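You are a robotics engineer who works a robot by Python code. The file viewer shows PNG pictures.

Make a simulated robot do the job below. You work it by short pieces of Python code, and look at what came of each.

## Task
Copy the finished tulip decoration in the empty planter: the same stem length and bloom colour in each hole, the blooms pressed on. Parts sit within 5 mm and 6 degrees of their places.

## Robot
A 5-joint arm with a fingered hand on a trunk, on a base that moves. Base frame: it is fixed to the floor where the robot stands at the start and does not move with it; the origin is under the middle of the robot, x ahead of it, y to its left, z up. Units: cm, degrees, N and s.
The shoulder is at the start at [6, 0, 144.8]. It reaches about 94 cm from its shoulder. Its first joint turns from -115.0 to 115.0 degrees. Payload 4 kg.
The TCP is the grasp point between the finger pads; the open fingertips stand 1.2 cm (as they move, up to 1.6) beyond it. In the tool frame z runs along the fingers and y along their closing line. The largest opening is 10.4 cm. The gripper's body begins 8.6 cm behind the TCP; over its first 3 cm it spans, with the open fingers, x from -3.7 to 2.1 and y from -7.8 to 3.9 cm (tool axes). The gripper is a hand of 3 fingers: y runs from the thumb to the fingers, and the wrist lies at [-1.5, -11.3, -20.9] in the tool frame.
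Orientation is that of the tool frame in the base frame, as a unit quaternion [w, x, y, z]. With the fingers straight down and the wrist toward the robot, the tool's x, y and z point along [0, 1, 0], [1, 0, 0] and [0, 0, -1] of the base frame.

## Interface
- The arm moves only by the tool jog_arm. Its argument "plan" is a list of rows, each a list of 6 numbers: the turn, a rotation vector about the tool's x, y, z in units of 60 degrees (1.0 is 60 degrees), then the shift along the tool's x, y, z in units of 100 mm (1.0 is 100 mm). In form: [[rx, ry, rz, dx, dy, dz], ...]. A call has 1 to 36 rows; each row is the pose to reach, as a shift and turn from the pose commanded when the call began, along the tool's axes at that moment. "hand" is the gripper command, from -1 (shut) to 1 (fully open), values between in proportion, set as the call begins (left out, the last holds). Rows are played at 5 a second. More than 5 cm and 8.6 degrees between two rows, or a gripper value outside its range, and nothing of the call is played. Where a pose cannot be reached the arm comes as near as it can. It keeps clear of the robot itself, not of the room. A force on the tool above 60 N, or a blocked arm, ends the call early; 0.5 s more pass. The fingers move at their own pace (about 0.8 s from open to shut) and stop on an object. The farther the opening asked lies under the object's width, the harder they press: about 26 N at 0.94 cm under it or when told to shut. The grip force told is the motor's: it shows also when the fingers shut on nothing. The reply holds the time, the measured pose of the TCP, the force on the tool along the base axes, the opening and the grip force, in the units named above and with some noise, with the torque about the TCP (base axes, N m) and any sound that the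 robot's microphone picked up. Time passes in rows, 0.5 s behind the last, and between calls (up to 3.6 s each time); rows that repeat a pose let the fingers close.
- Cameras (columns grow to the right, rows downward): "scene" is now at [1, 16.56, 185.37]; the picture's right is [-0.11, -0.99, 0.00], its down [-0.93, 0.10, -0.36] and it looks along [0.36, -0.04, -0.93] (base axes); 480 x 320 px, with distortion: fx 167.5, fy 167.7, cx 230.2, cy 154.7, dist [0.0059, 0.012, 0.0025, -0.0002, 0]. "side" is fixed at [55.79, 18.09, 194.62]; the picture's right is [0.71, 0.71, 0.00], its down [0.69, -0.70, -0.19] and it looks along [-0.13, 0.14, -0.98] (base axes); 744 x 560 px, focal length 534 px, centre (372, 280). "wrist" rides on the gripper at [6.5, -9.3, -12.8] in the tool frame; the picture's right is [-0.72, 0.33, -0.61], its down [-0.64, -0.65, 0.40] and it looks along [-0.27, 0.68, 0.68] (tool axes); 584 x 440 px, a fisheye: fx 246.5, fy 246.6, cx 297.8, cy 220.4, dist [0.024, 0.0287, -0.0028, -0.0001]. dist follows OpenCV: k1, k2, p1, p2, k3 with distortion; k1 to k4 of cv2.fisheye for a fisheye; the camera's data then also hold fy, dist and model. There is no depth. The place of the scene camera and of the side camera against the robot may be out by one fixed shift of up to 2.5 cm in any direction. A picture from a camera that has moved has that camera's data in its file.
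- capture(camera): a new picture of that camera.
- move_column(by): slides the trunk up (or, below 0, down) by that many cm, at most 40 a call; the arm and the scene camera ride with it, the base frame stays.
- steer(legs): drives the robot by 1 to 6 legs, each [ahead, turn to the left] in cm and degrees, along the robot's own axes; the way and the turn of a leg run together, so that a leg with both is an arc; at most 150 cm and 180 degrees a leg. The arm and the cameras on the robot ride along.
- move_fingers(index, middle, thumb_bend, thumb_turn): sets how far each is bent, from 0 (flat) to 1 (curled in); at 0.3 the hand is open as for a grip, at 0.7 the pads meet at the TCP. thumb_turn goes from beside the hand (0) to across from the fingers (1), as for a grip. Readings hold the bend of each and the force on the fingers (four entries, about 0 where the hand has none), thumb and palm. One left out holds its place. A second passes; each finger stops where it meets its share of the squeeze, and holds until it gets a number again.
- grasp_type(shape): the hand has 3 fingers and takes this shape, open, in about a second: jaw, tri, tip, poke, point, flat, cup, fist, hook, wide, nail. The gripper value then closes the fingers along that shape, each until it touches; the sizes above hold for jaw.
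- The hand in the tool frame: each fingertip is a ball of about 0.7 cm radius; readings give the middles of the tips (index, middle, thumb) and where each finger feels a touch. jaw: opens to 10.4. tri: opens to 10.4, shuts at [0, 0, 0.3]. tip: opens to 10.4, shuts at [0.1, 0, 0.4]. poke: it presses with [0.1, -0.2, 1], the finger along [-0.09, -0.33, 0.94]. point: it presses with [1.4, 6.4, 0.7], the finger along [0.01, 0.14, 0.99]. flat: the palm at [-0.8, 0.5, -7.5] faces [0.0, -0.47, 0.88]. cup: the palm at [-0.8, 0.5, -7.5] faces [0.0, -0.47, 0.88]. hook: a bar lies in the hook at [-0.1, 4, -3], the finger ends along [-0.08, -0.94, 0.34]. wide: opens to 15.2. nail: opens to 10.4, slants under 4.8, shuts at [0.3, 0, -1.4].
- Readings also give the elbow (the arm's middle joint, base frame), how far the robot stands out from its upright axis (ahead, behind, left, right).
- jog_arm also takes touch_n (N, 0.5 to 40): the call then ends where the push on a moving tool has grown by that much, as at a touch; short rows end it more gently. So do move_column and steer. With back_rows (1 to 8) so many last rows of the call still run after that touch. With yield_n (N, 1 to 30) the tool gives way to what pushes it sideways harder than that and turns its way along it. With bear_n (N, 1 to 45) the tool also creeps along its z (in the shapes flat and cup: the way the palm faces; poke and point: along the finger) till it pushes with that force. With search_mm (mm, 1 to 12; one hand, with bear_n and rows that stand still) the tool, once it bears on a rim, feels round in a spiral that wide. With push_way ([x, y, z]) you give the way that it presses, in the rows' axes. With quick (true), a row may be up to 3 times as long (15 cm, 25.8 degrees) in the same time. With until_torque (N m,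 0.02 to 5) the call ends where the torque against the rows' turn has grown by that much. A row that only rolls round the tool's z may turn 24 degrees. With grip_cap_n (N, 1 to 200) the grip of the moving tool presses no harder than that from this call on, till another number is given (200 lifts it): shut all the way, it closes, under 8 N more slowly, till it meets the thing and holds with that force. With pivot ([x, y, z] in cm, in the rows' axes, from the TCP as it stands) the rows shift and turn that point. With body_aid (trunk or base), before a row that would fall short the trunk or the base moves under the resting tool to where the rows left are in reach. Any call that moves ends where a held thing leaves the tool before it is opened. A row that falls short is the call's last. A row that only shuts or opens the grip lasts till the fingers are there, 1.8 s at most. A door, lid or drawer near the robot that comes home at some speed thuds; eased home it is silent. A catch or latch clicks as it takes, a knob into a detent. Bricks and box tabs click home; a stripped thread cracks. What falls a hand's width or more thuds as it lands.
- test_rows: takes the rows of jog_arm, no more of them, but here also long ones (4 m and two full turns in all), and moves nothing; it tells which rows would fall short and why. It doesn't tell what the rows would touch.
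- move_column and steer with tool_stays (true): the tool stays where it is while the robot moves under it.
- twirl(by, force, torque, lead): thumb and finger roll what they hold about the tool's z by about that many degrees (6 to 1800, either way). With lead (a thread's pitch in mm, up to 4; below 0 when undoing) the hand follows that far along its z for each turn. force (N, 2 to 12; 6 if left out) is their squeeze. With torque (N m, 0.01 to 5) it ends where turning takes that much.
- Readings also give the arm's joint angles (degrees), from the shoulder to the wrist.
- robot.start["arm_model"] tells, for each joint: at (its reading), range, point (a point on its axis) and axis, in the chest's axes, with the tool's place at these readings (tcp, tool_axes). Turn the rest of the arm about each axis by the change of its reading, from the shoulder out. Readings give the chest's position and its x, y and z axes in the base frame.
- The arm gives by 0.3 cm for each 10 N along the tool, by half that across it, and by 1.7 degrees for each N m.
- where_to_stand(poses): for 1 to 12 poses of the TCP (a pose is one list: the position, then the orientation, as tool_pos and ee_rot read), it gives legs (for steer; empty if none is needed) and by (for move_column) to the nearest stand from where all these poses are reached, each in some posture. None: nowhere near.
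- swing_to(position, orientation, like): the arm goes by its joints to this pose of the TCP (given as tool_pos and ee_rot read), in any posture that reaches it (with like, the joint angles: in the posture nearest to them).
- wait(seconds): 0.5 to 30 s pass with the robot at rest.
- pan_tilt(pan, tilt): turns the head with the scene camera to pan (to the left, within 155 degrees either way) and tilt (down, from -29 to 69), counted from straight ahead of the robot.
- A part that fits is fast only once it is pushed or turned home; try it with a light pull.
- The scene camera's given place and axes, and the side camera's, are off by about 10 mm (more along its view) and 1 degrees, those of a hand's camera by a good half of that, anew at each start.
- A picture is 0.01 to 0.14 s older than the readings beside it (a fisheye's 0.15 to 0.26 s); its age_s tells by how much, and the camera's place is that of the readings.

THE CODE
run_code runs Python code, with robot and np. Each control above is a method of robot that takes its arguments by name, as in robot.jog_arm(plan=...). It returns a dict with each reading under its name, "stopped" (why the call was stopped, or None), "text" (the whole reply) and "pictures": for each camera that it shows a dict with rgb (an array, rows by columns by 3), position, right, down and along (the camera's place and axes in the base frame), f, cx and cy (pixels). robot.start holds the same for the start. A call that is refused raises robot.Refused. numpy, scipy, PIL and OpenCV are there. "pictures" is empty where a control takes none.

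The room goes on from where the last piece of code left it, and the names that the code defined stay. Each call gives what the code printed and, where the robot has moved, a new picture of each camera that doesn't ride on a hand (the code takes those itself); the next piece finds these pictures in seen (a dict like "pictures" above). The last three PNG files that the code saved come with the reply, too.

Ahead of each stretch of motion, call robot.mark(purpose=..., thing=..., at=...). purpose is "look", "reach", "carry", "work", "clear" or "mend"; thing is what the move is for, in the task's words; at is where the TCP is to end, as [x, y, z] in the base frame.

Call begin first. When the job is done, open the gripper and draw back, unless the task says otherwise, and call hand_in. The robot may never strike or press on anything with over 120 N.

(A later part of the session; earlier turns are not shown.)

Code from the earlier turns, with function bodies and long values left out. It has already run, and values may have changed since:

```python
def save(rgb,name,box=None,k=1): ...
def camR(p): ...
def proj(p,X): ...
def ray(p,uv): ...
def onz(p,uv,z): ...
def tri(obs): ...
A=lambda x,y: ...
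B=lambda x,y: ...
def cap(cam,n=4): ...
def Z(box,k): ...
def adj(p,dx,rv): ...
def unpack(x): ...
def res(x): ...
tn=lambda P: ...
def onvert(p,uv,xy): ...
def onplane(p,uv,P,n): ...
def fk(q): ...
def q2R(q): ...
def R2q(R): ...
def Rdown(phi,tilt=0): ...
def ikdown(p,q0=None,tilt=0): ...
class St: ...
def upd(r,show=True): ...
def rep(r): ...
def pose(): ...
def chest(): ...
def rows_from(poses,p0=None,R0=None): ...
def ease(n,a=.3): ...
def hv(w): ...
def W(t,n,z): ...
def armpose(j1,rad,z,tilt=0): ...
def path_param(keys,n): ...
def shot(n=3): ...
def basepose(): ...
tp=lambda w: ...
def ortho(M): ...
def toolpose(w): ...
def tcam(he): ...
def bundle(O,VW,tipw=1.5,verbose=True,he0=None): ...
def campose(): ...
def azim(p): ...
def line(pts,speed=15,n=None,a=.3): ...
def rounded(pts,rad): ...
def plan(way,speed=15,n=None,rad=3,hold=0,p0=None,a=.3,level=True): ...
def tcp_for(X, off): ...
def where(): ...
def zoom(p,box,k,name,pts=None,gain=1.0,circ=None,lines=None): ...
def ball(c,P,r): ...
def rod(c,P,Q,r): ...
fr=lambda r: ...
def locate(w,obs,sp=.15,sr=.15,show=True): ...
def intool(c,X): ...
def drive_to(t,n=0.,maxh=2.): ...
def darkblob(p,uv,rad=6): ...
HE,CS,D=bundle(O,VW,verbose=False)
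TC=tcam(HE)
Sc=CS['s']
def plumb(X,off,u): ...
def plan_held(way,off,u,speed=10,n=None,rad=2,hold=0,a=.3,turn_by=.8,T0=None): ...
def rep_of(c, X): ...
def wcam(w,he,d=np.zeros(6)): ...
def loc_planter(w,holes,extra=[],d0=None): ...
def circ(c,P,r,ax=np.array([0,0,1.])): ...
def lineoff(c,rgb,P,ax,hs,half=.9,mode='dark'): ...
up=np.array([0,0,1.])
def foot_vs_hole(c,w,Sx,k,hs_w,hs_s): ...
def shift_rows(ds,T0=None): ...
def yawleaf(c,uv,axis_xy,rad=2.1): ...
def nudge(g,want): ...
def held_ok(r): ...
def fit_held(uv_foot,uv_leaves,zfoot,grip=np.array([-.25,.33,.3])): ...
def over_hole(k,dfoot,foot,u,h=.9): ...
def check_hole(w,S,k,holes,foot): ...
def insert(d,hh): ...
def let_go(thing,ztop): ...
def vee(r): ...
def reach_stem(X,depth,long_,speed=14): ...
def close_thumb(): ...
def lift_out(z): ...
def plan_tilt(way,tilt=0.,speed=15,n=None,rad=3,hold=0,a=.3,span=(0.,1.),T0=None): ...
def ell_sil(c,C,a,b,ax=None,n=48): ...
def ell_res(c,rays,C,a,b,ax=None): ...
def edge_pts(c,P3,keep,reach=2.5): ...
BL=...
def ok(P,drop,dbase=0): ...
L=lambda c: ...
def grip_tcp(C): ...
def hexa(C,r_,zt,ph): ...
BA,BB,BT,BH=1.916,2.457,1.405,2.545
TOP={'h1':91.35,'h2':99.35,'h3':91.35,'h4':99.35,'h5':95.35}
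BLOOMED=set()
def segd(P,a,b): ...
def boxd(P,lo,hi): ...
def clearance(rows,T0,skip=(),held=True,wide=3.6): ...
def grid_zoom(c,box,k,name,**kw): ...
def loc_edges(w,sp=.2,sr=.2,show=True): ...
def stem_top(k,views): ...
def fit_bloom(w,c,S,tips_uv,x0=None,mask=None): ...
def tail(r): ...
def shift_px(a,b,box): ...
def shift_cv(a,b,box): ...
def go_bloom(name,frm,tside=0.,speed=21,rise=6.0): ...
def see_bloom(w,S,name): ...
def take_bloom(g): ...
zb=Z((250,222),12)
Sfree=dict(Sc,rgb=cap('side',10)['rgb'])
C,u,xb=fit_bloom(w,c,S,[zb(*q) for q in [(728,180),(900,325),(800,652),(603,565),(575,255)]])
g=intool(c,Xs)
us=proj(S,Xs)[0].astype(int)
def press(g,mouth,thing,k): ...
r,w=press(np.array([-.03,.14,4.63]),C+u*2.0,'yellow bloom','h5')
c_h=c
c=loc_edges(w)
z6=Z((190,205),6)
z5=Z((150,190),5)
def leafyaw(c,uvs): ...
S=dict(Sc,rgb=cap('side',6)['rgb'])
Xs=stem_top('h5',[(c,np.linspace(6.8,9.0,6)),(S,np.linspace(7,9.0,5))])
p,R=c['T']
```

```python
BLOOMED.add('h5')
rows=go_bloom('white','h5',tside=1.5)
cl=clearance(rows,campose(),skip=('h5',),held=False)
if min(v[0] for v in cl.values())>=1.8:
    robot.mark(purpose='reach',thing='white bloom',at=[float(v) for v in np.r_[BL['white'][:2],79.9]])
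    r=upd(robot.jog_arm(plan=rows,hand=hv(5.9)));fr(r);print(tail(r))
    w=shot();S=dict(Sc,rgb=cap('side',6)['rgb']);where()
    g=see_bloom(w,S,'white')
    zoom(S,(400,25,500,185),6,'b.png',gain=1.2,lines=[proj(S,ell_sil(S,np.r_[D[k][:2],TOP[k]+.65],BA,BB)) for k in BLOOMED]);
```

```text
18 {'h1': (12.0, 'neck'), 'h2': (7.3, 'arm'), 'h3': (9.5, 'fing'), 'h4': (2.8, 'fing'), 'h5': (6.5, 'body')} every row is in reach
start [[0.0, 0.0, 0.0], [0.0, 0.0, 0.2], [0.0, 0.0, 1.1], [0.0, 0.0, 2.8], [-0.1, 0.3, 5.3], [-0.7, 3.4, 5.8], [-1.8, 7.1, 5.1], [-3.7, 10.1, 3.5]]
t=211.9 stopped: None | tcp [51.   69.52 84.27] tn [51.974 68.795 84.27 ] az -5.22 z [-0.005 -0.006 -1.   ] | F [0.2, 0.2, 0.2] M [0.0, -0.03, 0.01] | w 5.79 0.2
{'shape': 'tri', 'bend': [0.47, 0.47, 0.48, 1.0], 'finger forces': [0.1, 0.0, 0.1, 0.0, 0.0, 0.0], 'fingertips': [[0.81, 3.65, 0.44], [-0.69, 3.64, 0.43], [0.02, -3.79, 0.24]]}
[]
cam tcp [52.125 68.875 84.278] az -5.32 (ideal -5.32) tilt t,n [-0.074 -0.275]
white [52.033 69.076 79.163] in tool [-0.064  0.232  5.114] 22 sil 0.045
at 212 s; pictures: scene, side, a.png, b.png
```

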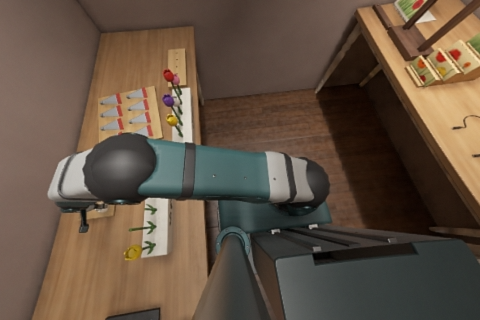

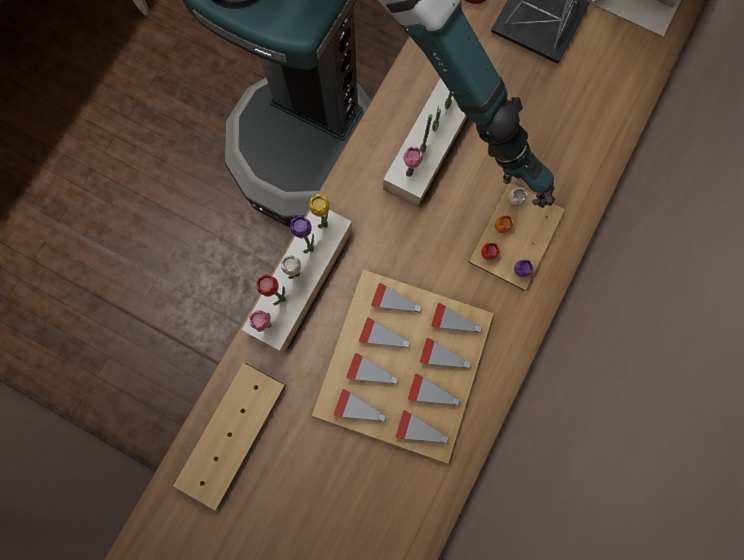

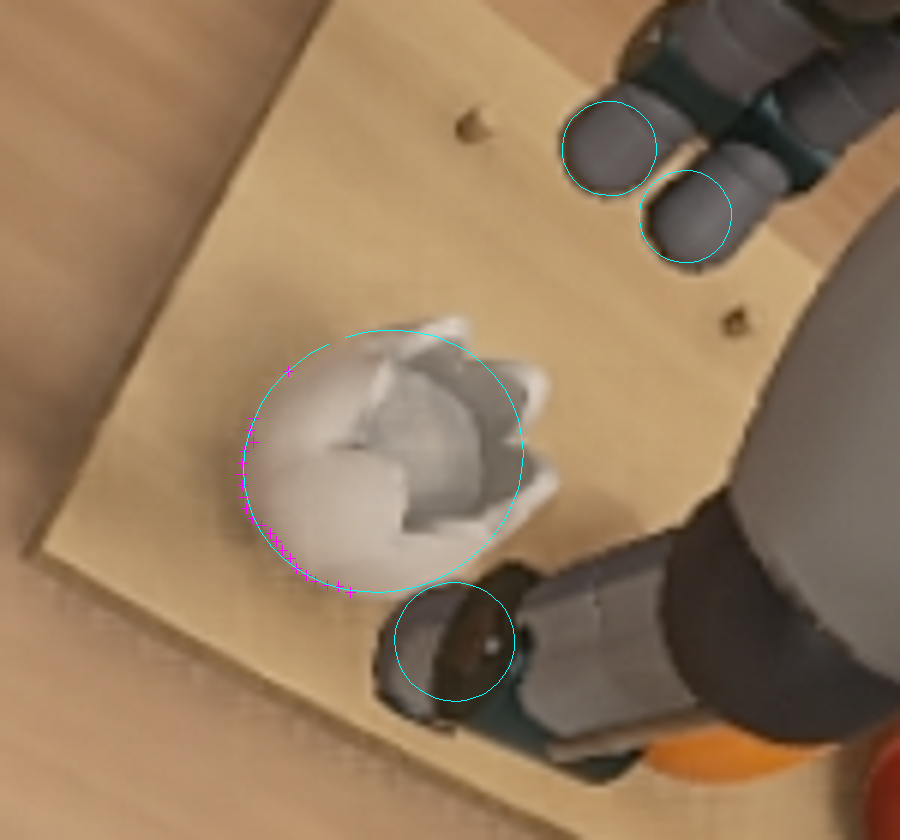

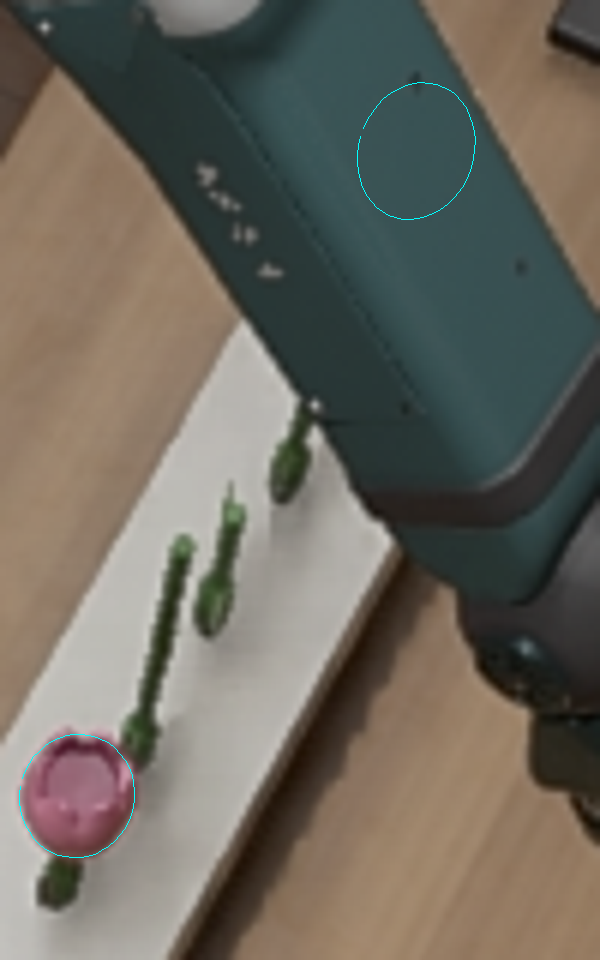

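```python
r=take_bloom(np.array([-.09,.16,5.1]))
T0=campose();p,R=T0;e=np.r_[D['h3'][:2],96.0]+R@np.array([.05,.12,0])
rows=plan([p+up*6.5,W(55.8,56,96.6),e],speed=20,rad=[3.5,5],a=.35,hold=1,p0=T0)
print(len(rows),clearance(rows,T0),robot.test_rows(plan=rows)['text'].split('\n')[0])
e2=e-up*3.6;print(clearance(rows_from([(e2,Rdown(azim(e2)))],p,R),T0,skip=('h3',)))
```

```text
t=213.1 stopped: None | tcp [51.2  69.43 79.91] tn [51.831 68.96  79.91 ] az -5.22 z [ 0.005 -0.004 -1.   ] | F [0.1, -0.8, -0.2] M [0.03, 0.01, 0.0] | w 5.79 0.1
t=215.0 stopped: None | tcp [51.18 69.43 79.93] tn [51.836 68.941 79.93 ] az -5.22 z [ 0.005 -0.004 -1.   ] | F [0.3, -0.7, -0.8] M [0.0, 0.0, -0.02] | w 3.02 15.7
{'mean force': [-0.01, -0.07, 0.25], 'shape': 'tri', 'bend': [0.59, 0.6, 0.57, 1.0], 'finger forces': [7.5, 6.3, 0.0, 0.0, 13.6, 0.1], 'fingertips': [[0.92, 2.07, 0.38], [-0.91, 2.13, 0.31], [0.03, -2.31, 0.29]], 'touch': [[0.79, 1.7, 0.37], [-0.76, 1.64, 0.38], [0.02, -1.84, 0.26]]}
[]
cam tcp [51.904 69.111 79.85 ] az -5.23 (ideal -5.49) tilt t,n [-0.151  0.269]
14 {'h1': (8.3, 'bloom'), 'h2': (2.8, 'fing'), 'h3': (1.5, 'bloom'), 'h4': (3.1, 'fing'), 'h5': (7.7, 'fing')} every row is in reach
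{'h1': (7.5, 'fing'), 'h2': (2.3, 'bloom'), 'h3': (9.4, 'body'), 'h4': (2.2, 'bloom'), 'h5': (7.6, 'fing')}
at 215 s; pictures: scene, side, a.png
```

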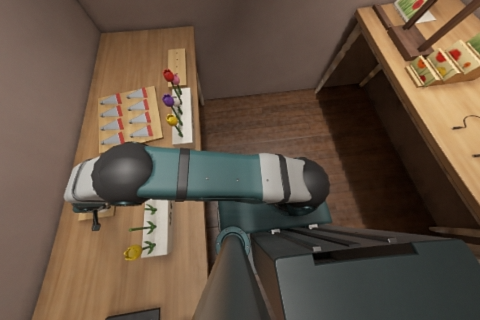

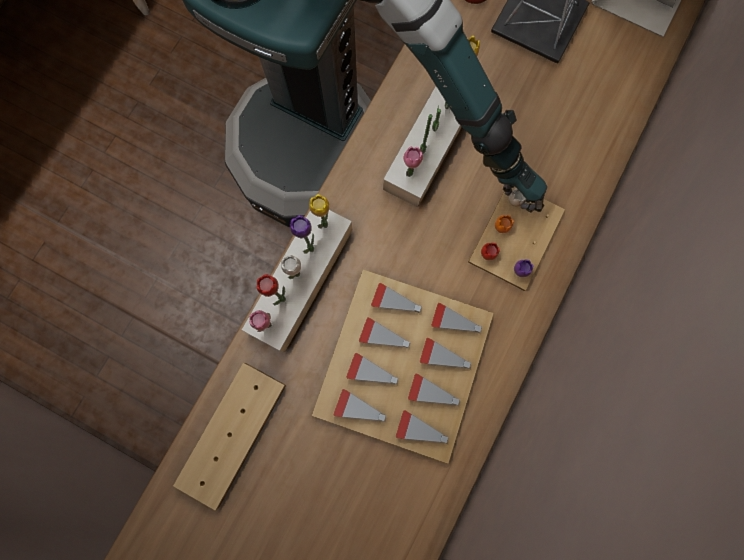

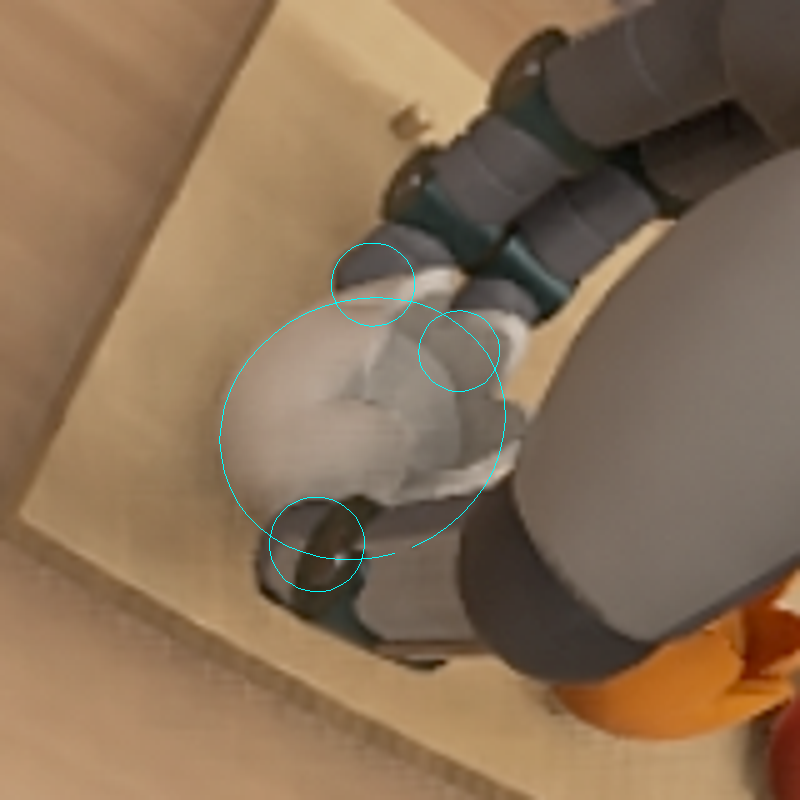

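```python
robot.mark(purpose='carry',thing='white bloom',at=[float(v) for v in np.r_[D['h3'][:2],92.7]])
def hover(rows,k):
    r=upd(robot.jog_arm(plan=rows));fr(r);print(tail(r))
    w=shot();S=dict(Sc,rgb=cap('side',6)['rgb']);where();c=loc_edges(w)
    zoom(c,(130,150,360,370),4,'c.png',gain=1.1,lines=rod(c,D[k],np.r_[D[k][:2],TOP[k]],.35),pts=proj(c,[D['pFL'],D['pBL'],D['pFR'],D['pBR']]))
    grid_zoom(w,(250,222,340,302),12,'a.png',gain=.9);return w,S,c
w,S,c=hover(rows,'h3')
```

```text
t=218.1 stopped: None | tcp [27.63 66.87 96.15] tn [56.138 45.646 96.15 ] az -3.11 z [-0.004  0.001 -1.   ] | F [0.3, -0.7, -1.4] M [0.01, -0.02, 0.0] | w 3.03 15.6
{'shape': 'tri', 'bend': [0.59, 0.6, 0.57, 1.0], 'finger forces': [8.2, 6.7, 0.0, 0.0, 13.9, 0.0], 'fingertips': [[0.92, 2.07, 0.38], [-1.07, 1.95, 0.32], [-0.03, -2.44, 0.3]], 'touch': [[0.66, 1.74, 0.42], [-0.67, 1.69, 0.38], [-0.14, -1.87, 0.34]]}
[]
cam tcp [56.085 45.736 96.034] az -3.15 (ideal -3.07) tilt t,n [ 0.035 -0.271]
edges 122 shift [-0.164 -0.09   0.055] rot [ 0.309 -0.183  0.03 ] res px 0.14
at 218 s; pictures: scene, side, c.png, a.png
```

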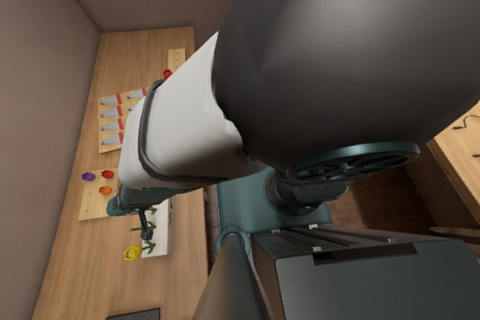

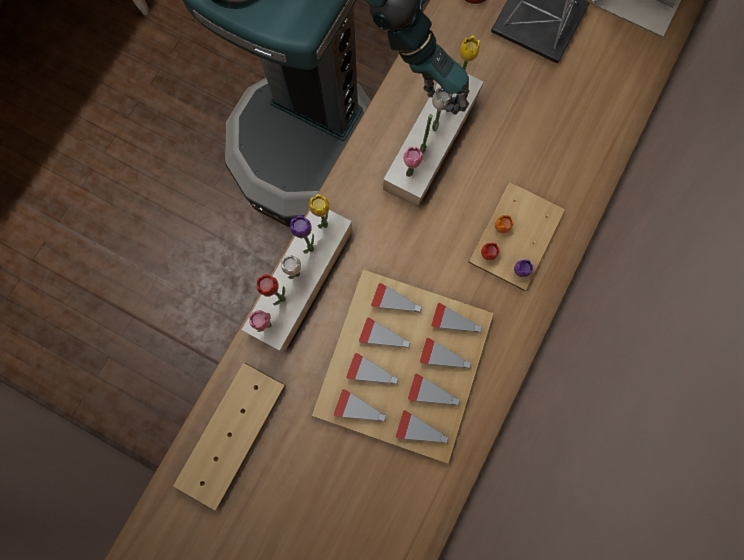

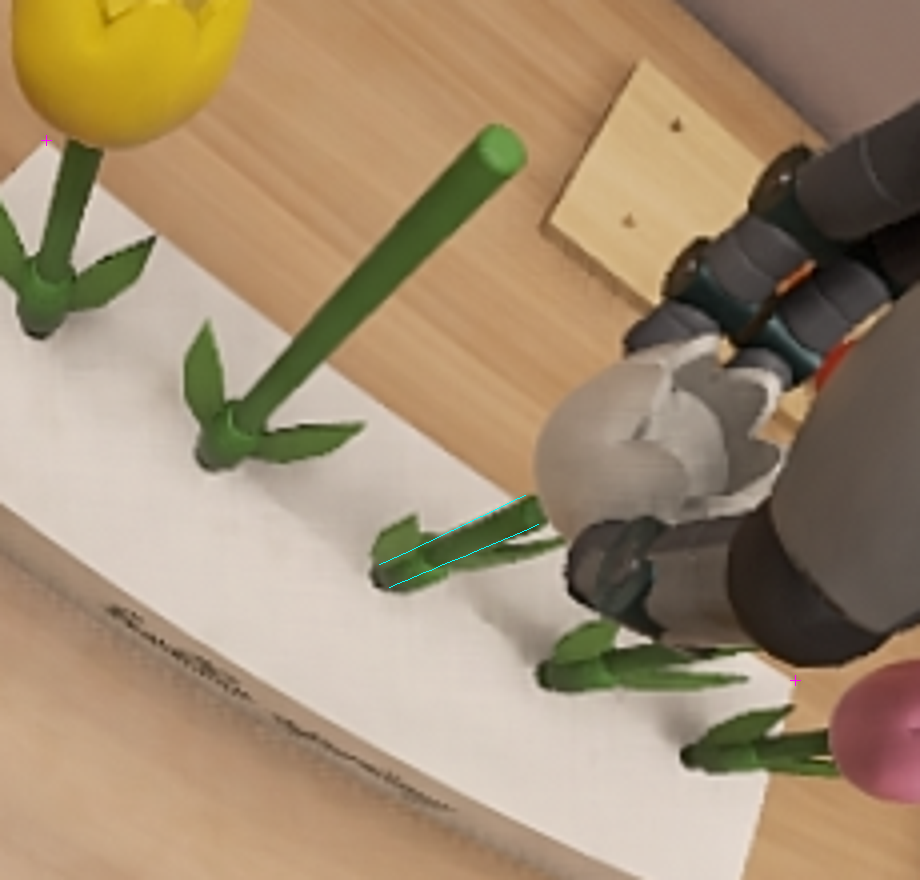

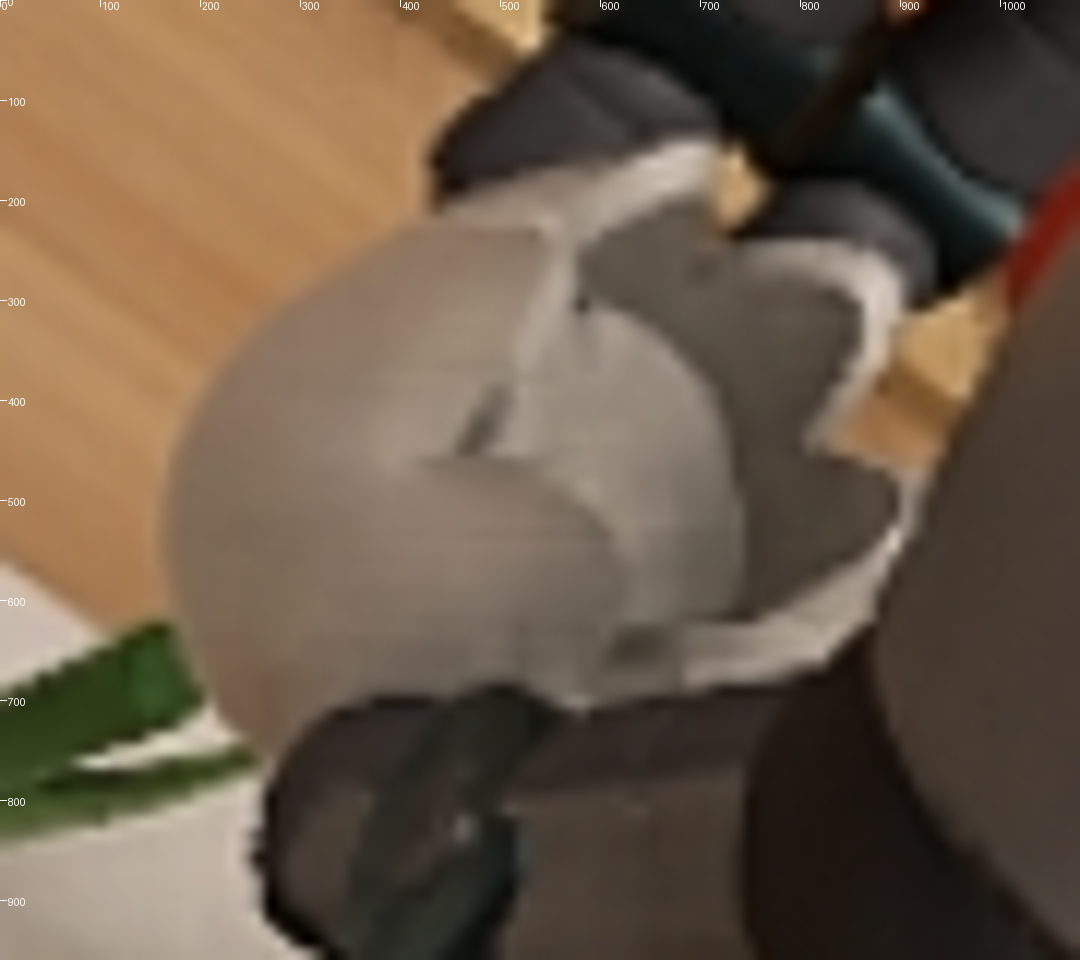

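```python
C,u,xb=fit_bloom(w,c,None,[zb(*q) for q in [(700,157),(880,282),(912,505),(815,640),(625,555),(555,232)]])
Xs=stem_top('h3',[(c,np.linspace(6.6,7.6,5)),(Sfree,np.linspace(5.5,7.5,5))]);g=intool(c,Xs);print('stem top',tn(Xs),'tool',g,'mouth',C+u*2.0)
print('by the top face',intool(c,onz(c,zb(182,668),TOP['h3'])))
p,R=c['T'];us=proj(S,Xs)[0].astype(int);zoom(S,(us[0]-15,us[1]-28,us[0]+20,us[1]+15),18,'b.png',gain=1.2,lines=[proj(S,ell_sil(S,p+R@C,BA,BB,R@u))]+rod(S,D['h3'],Xs,.35));
```

```text
centre [ 0.009 -0.076  0.718] lean [-1.129  0.153] yaw 50 n 24 0 sil 0.019 side 0.00 tips [-0.2  0.8 -0.3 -0.1  2.   0.1  0.  -0.1 -0.5 -2.2  0.5  4. ]
   [-0.35 -0.32 -0.26 -0.21 -0.2 ] [0.811 0.585]
   [-0.03  0.01  0.03  0.03  0.01] [-0.231 -0.973]
stem top [55.666 45.687 91.35 ] tool [-0.276  0.057  4.738] mouth [-0.031 -0.071  2.718]
by the top face [-0.1    0.075  4.739]
at 218 s; pictures: a.png, b.png
```

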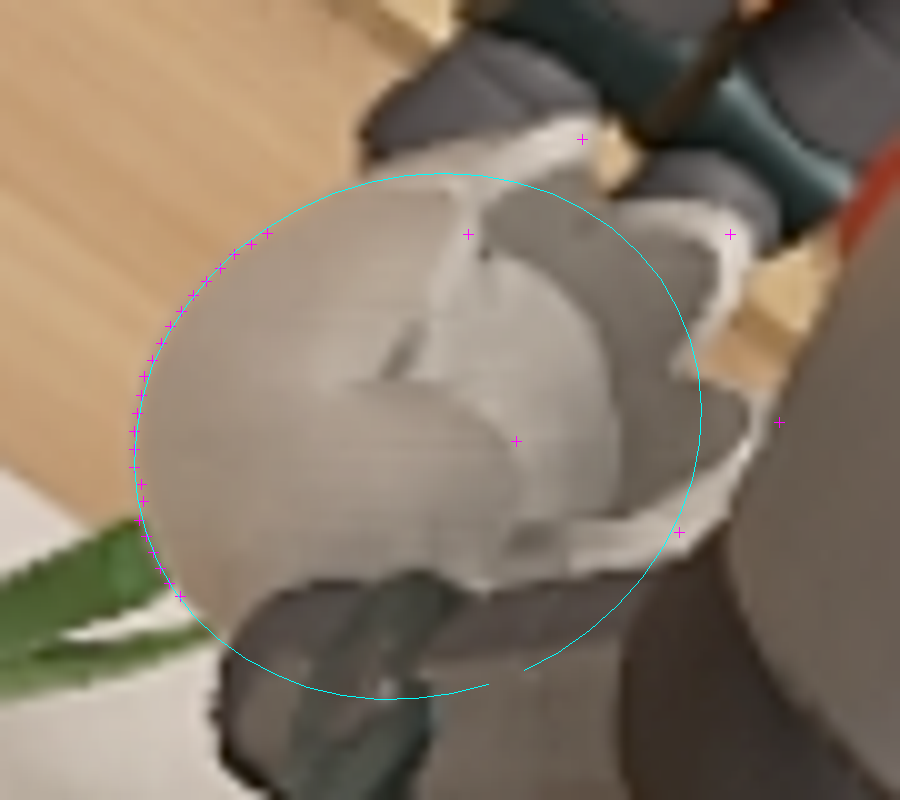

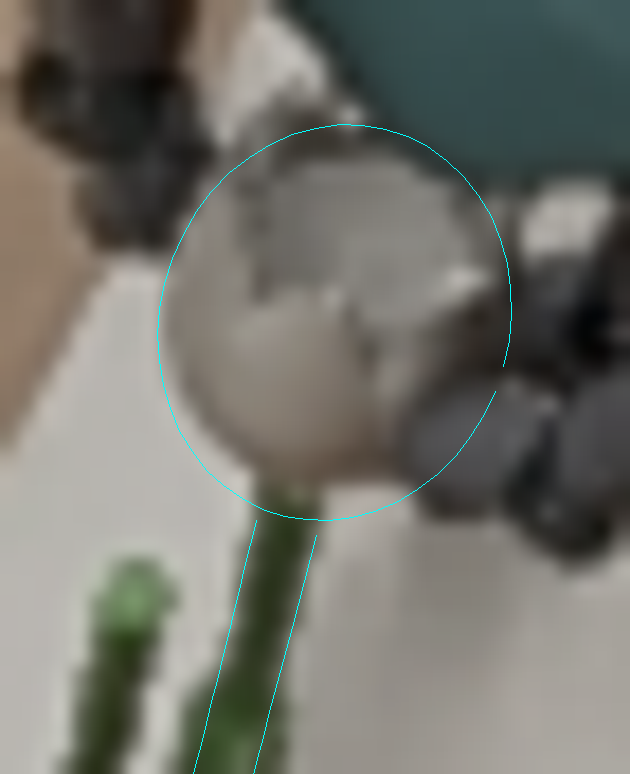

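```python
r,w=press(np.array([-.11,.05,4.74]),C+u*2.0,'white bloom','h3')
c=loc_edges(w);p,R=c['T'];print(tn(p+R@(C-u*.08)-D['h3']))
```

```text
t=221.2 stopped: stopped in row 13: the force on the tool changed by as much as was asked; the commanded pose now lies on the row's line, as far along as the tool got | tcp [27.92 66.78 92.66] tn [55.968 45.898 92.66 ] az -3.18 z [ 0.004 -0.001 -1.   ] | F [0.0, -0.1, 3.7] M [0.01, -0.04, -0.02] | w 2.84 16.3
{'shape': 'tri', 'bend': [0.59, 0.6, 0.58, 1.0], 'finger forces': [9.5, 8.5, 0.1, 0.0, 14.9, 0.0], 'fingertips': [[0.92, 2.07, 0.38], [-0.87, 1.96, 0.26], [-0.03, -2.44, 0.3]], 'touch': [[0.69, 1.73, 0.39], [-0.58, 1.74, 0.32], [-0.11, -1.93, 0.4]]}
["heard: snap\nstopped in row 13: the force on the tool changed by as much as was asked; the commanded pose now lies on the row's line, as far along as the tool got"]
cam tcp [56.161 45.927 92.627] az -3.13 (ideal -2.97) tilt t,n [0.011 0.184]
down on the stem by 1.38432397518774
edges 117 shift [-0.258 -0.118 -0.037] rot [ 0.327 -0.111 -0.003] res px 0.09
[-0.117  0.128  9.019]
at 221 s; pictures: scene, side, a.png
```

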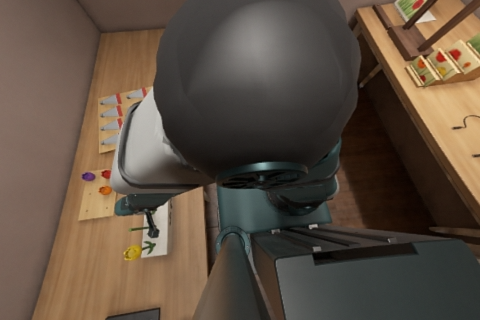

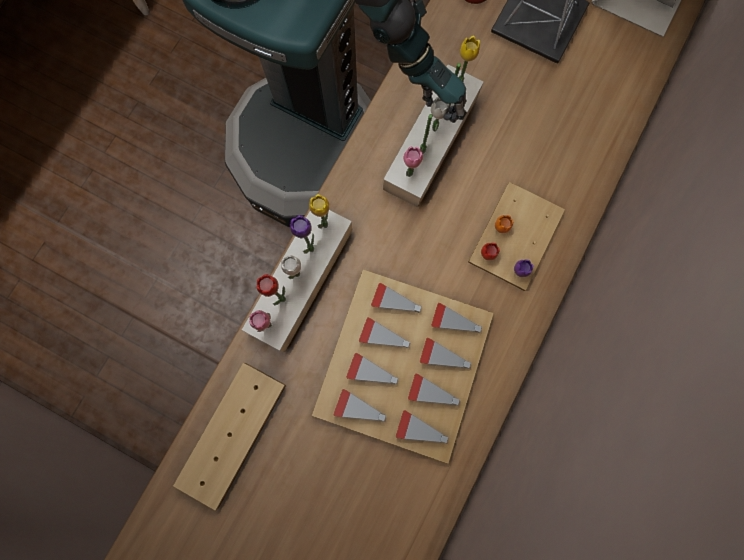

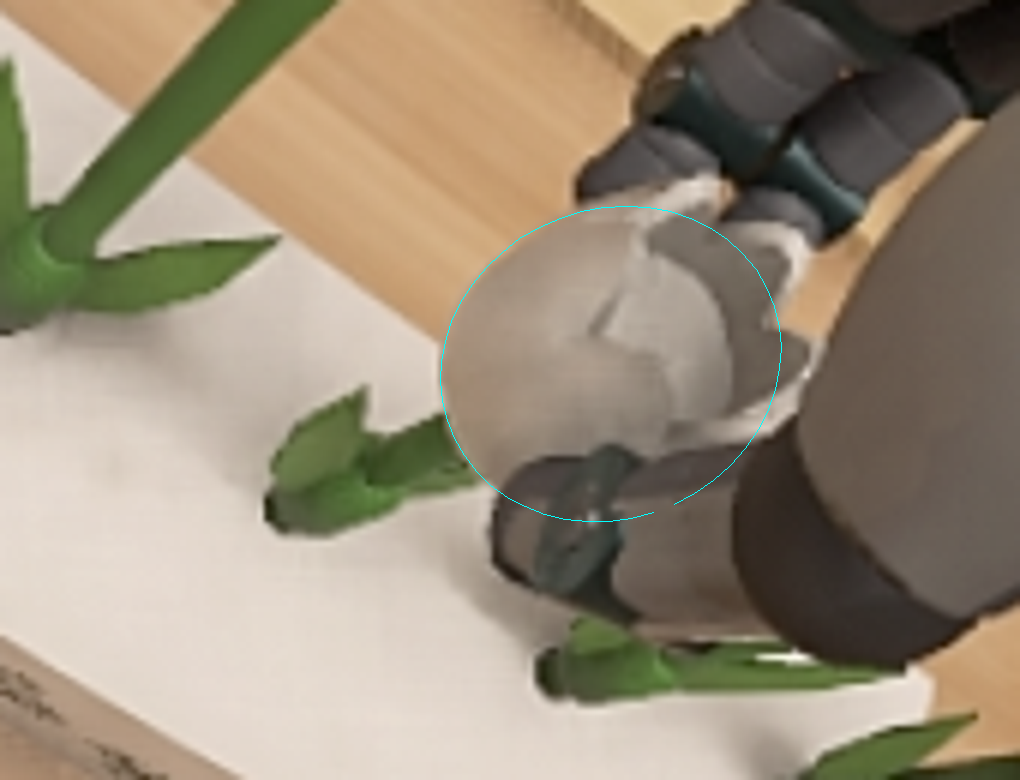

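```python
BLOOMED.add('h3')
rows=go_bloom('purple','h3',tside=2.9,speed=22)
T0=campose();cl=clearance(rows,T0,skip=('h3',),held=False)
e=np.r_[BL['purple'][:2],79.88];print('at the grip',clearance(rows_from([(e,Rdown(azim(e)))],*T0),T0),robot.test_rows(plan=rows_from([(e,Rdown(azim(e)))],*T0))['text'].split('\n')[0])
if min(v[0] for v in cl.values())>=1.9:
    robot.mark(purpose='reach',thing='purple bloom',at=[float(v) for v in e])
    r=upd(robot.jog_arm(plan=rows,hand=hv(5.9)));fr(r);print(tail(r),r['joint angles'],r['elbow'])
    w=shot();S=dict(Sc,rgb=cap('side',6)['rgb']);where()
    g=see_bloom(w,S,'purple')
    zoom(S,(400,25,500,185),6,'b.png',gain=1.2,lines=[proj(S,ell_sil(S,np.r_[D[k][:2],TOP[k]+.65],BA,BB)) for k in BLOOMED]);
```

```text
19 {'h1': (7.6, 'fing'), 'h2': (2.5, 'fing'), 'h3': (6.5, 'body'), 'h4': (2.4, 'fing'), 'h5': (7.5, 'fing')} every row is in reach
start [[0.0, 0.0, 0.0], [0.0, 0.0, 0.2], [0.0, 0.0, 1.1], [0.0, 0.0, 2.7], [-0.0, 0.2, 5.2], [-0.3, 3.4, 5.8], [-0.9, 7.2, 5.3], [-2.7, 10.8, 4.2]]
at the grip {'h1': (7.7, 'arm'), 'h2': (5.1, 'arm'), 'h3': (12.1, 'arm'), 'h4': (14.2, 'arm'), 'h5': (19.0, 'arm')} every row is in reach
t=226.3 stopped: None | tcp [62.67 58.24 84.08] tn [37.821 76.74  84.08 ] az -15.37 z [-0.011 -0.    -1.   ] | F [-0.7, -0.6, 0.0] M [0.0, 0.06, -0.02] | w 6.1 0.2
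{'shape': 'tri', 'bend': [0.47, 0.47, 0.46, 1.0], 'finger forces': [0.0, 0.0, 0.1, 0.1, 0.0, 0.0], 'fingertips': [[0.81, 3.71, 0.45], [-0.86, 3.75, 0.41], [0.02, -3.68, 0.34]]}
[] [-75.0, 77.1, 0.0, 37.4, 0.0, 29.1, 0.1] [17.82, 55.62, 116.54]
cam tcp [37.868 76.585 83.902] az -15.42 (ideal -15.15) tilt t,n [ 0.32 -0.64]
purple [38.001 76.744 79.128] in tool [0.159 0.177 4.773] 26 sil 0.029
at 226 s; pictures: scene, side, a.png, b.png
```

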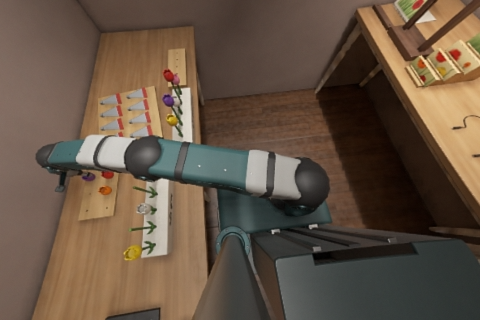

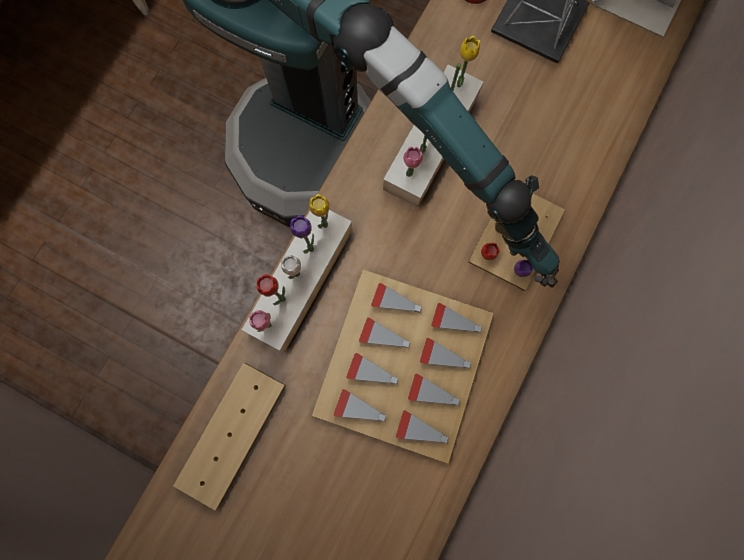

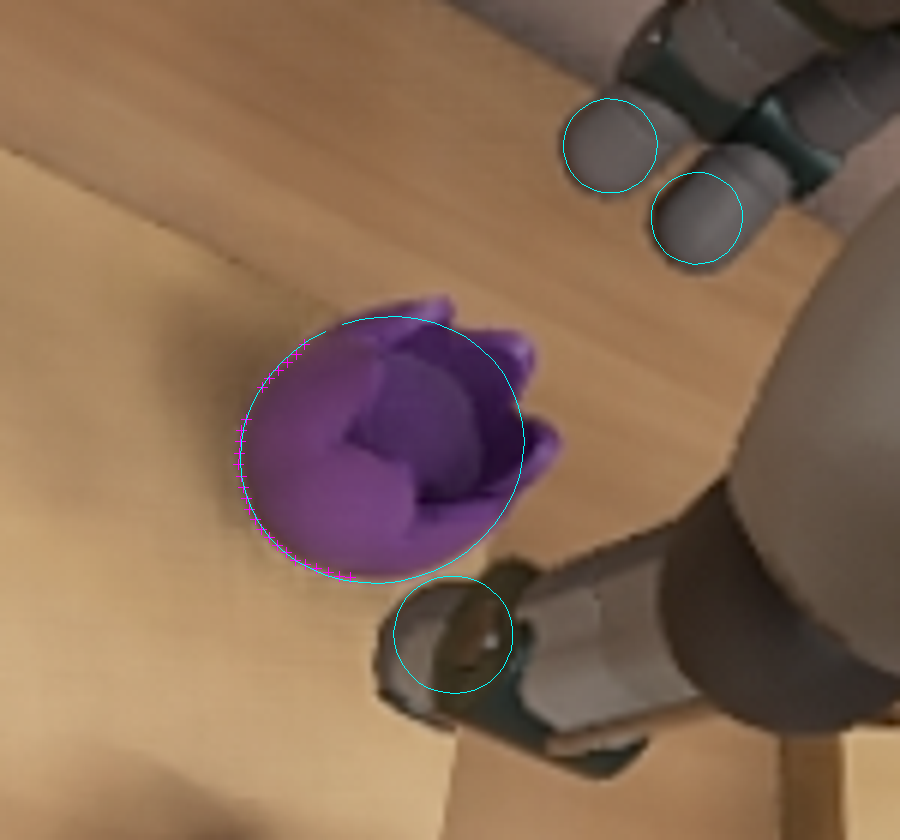

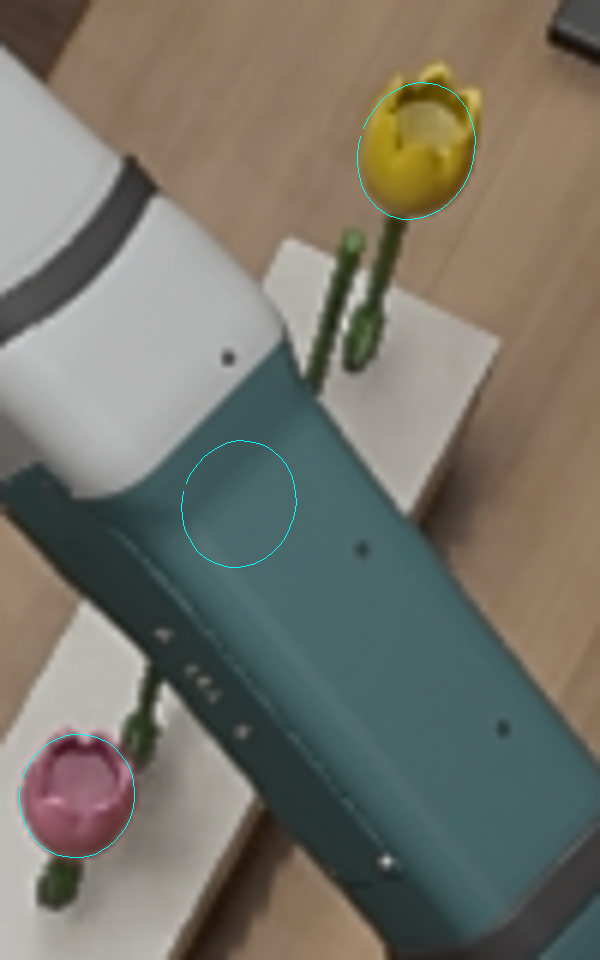

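```python
r=take_bloom(g-np.array([.03,.08,0]))
T0=campose();p,R=T0;e=np.r_[D['h4'][:2],104.0]+Rdown(azim(D['h4']))@np.array([.05,.15,0])
rows=plan([p+up*7.5,W(60.5,53,104.6),e],speed=22,rad=[4.5,4.5],a=.33,hold=1,p0=T0)
print(len(rows),clearance(rows,T0),robot.test_rows(plan=rows)['text'].split('\n')[0])
e2=e-up*3.6;print(clearance(rows_from([(e2,Rdown(azim(e2)))],p,R),T0,skip=('h4',)))
```

```text
t=227.4 stopped: None | tcp [62.81 58.41 80.06] tn [37.944 76.923 80.06 ] az -14.72 z [ 0.006 -0.006 -1.   ] | F [-0.4, 0.1, 0.5] M [-0.01, 0.01, 0.01] | w 6.1 0.0
t=229.3 stopped: None | tcp [62.82 58.41 80.1 ] tn [37.941 76.932 80.1  ] az -14.88 z [ 0.007 -0.004 -1.   ] | F [-0.4, 0.4, 0.9] M [0.01, 0.01, -0.01] | w 2.96 16.0
{'mean force': [0.0, -0.05, 0.03], 'shape': 'tri', 'bend': [0.6, 0.6, 0.57, 1.0], 'finger forces': [6.7, 8.1, 0.0, 0.0, 14.8, 0.1], 'fingertips': [[0.84, 1.93, 0.42], [-0.82, 2.05, 0.47], [0.1, -2.43, 0.23]], 'touch': [[0.7, 1.64, 0.4], [-0.62, 1.59, 0.44], [0.11, -1.85, 0.32]]}
[]
cam tcp [38.018 76.759 79.913] az -14.77 (ideal -15.01) tilt t,n [-0.298  0.3  ]
19 {'h1': (8.0, 'arm'), 'h2': (5.5, 'arm'), 'h3': (8.0, 'bloom'), 'h4': (1.7, 'bloom'), 'h5': (4.7, 'bloom')} every row is in reach
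{'h1': (15.3, 'bloom'), 'h2': (9.6, 'fing'), 'h3': (5.1, 'bloom'), 'h4': (9.6, 'body'), 'h5': (2.6, 'bloom')}
at 229 s; pictures: scene, side, a.png
```

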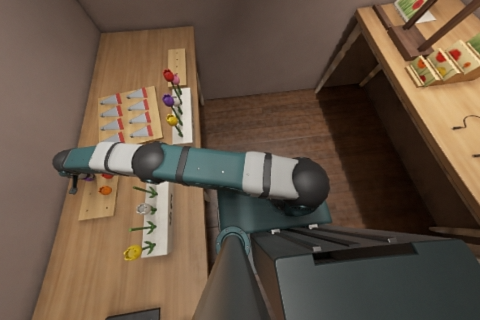

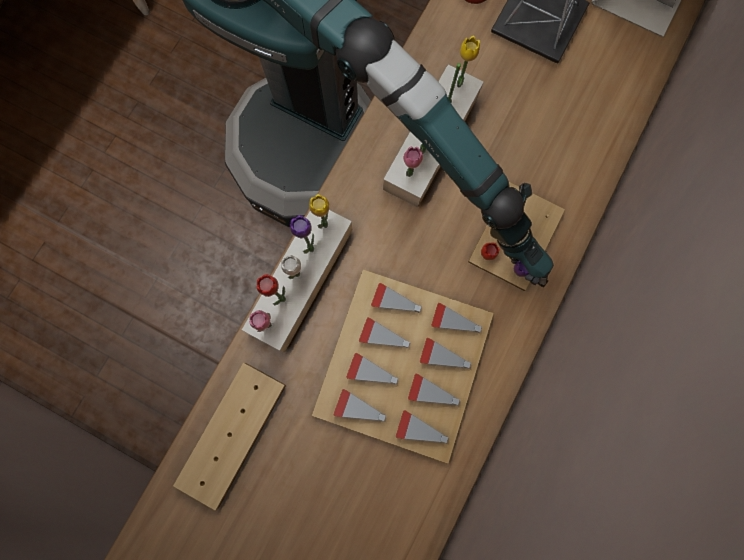

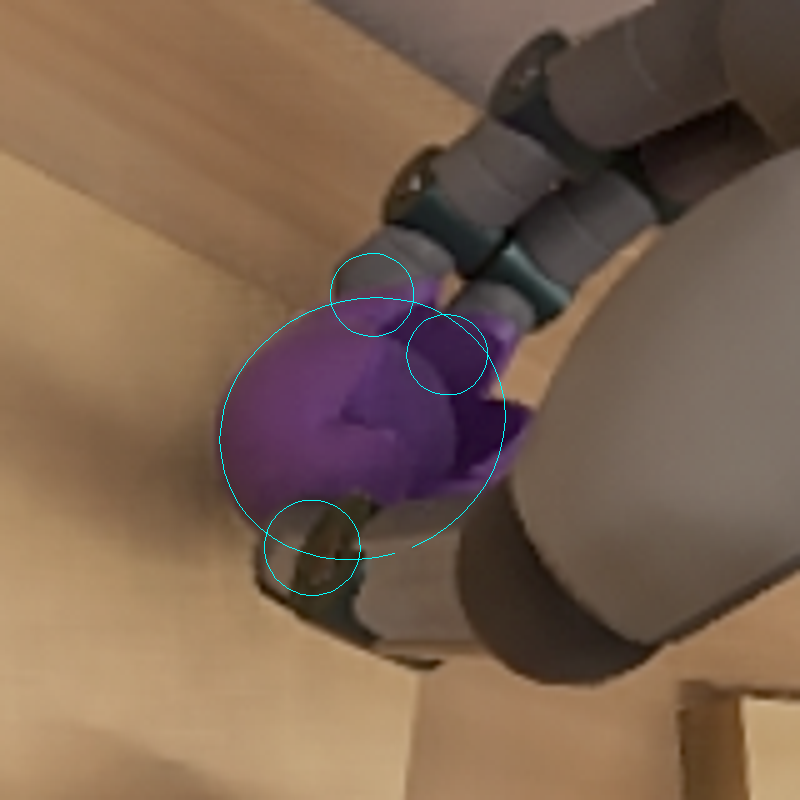

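```python
robot.mark(purpose='carry',thing='purple bloom',at=[float(v) for v in np.r_[D['h4'][:2],100.7]])
w,S,c=hover(rows,'h4');grid_zoom(w,(250,222,340,302),12,'a.png',gain=1.5)
```

```text
t=233.3 stopped: None | tcp [ 26.15  72.51 104.06] tn [ 61.965  45.846 104.06 ] az 4.27 z [-0.001 -0.002 -1.   ] | F [0.9, -0.5, 0.3] M [-0.01, -0.01, 0.01] | w 2.94 15.5
{'shape': 'tri', 'bend': [0.6, 0.61, 0.56, 1.0], 'finger forces': [7.9, 8.1, 0.0, 0.0, 15.3, 0.0], 'fingertips': [[0.84, 1.93, 0.42], [-0.84, 1.98, 0.42], [0.2, -2.4, 0.15]], 'touch': [[0.71, 1.72, 0.38], [-0.58, 1.63, 0.45], [0.21, -1.93, 0.34]]}
[]
cam tcp [ 62.053  45.838 104.005] az 4.27 (ideal 4.39) tilt t,n [ 0.068 -0.111]
edges 121 shift [-0.185 -0.05   0.012] rot [ 0.063 -0.1    0.001] res px 0.12
at 233 s; pictures: scene, side, c.png, a.png
```

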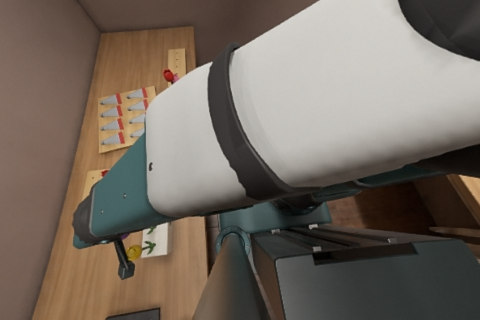

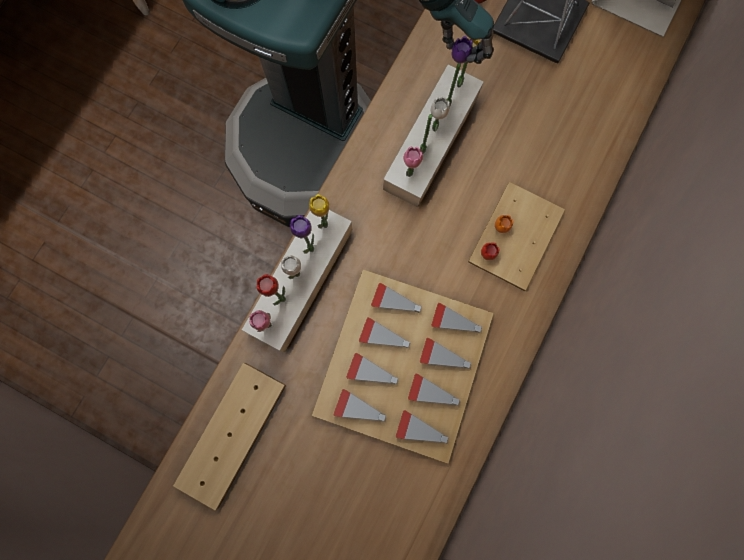

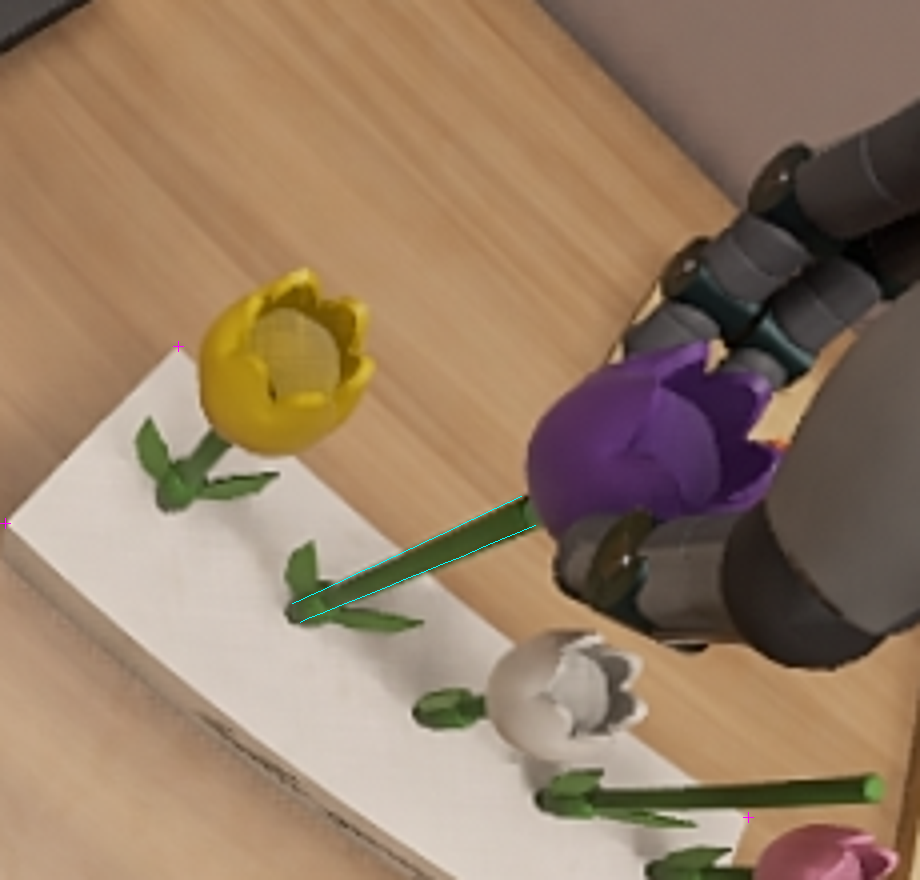

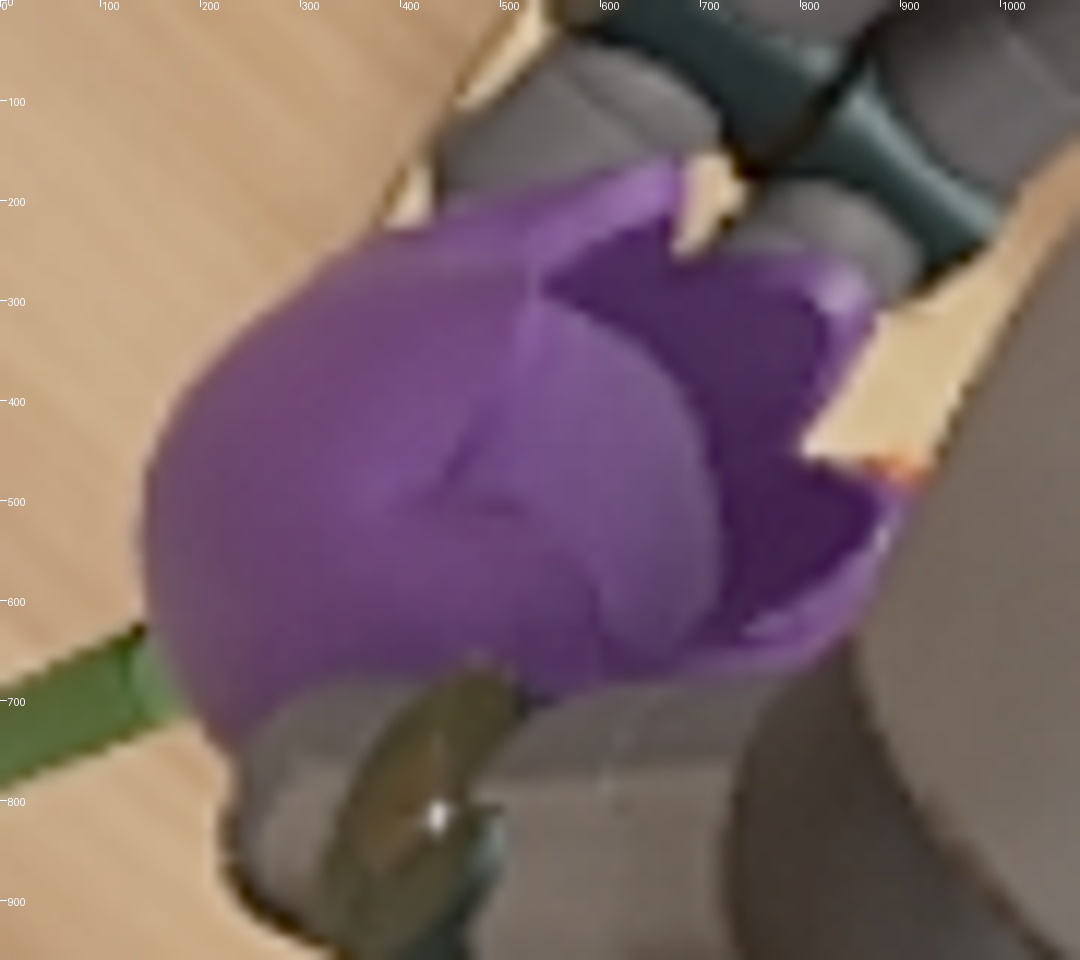

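```python
C,u,xb=fit_bloom(w,c,S,[zb(*q) for q in [(668,175),(848,288),(897,510),(795,655),(595,580),(535,285)]])
Xs=stem_top('h4',[(c,np.linspace(11.5,15.3,6)),(Sfree,np.linspace(11,15.5,6))]);g=intool(c,Xs);print('stem top',tn(Xs),'tool',g,'mouth',C+u*2.0)
print('by the top face',intool(c,onz(c,zb(178,668),TOP['h4'])))
p,R=c['T'];us=proj(S,Xs)[0].astype(int);zoom(S,(us[0]-15,us[1]-28,us[0]+20,us[1]+15),18,'b.png',gain=1.2,lines=[proj(S,ell_sil(S,p+R@C,BA,BB,R@u))]+rod(S,D['h4'],Xs,.35));
```

```text
centre [ 0.052 -0.091  0.918] lean [-0.347  0.831] yaw 47 n 23 8 sil 0.036 side -0.06 tips [-0.1  0.6 -0.2  0.   0.9  0.2 -0.2 -0.1  0.2 -2.1 -0.   1.7]
   [-0.1  -0.1  -0.09 -0.09 -0.08 -0.08] [0.879 0.477]
   [-1.37 -1.31 -0.62 -0.06 -0.07 -0.03] [-0.209 -0.978]
stem top [61.716 46.045 99.35 ] tool [-0.178  0.244  4.666] mouth [ 0.04  -0.062  2.918]
by the top face [-0.045  0.014  4.667]
at 233 s; pictures: a.png, b.png
```

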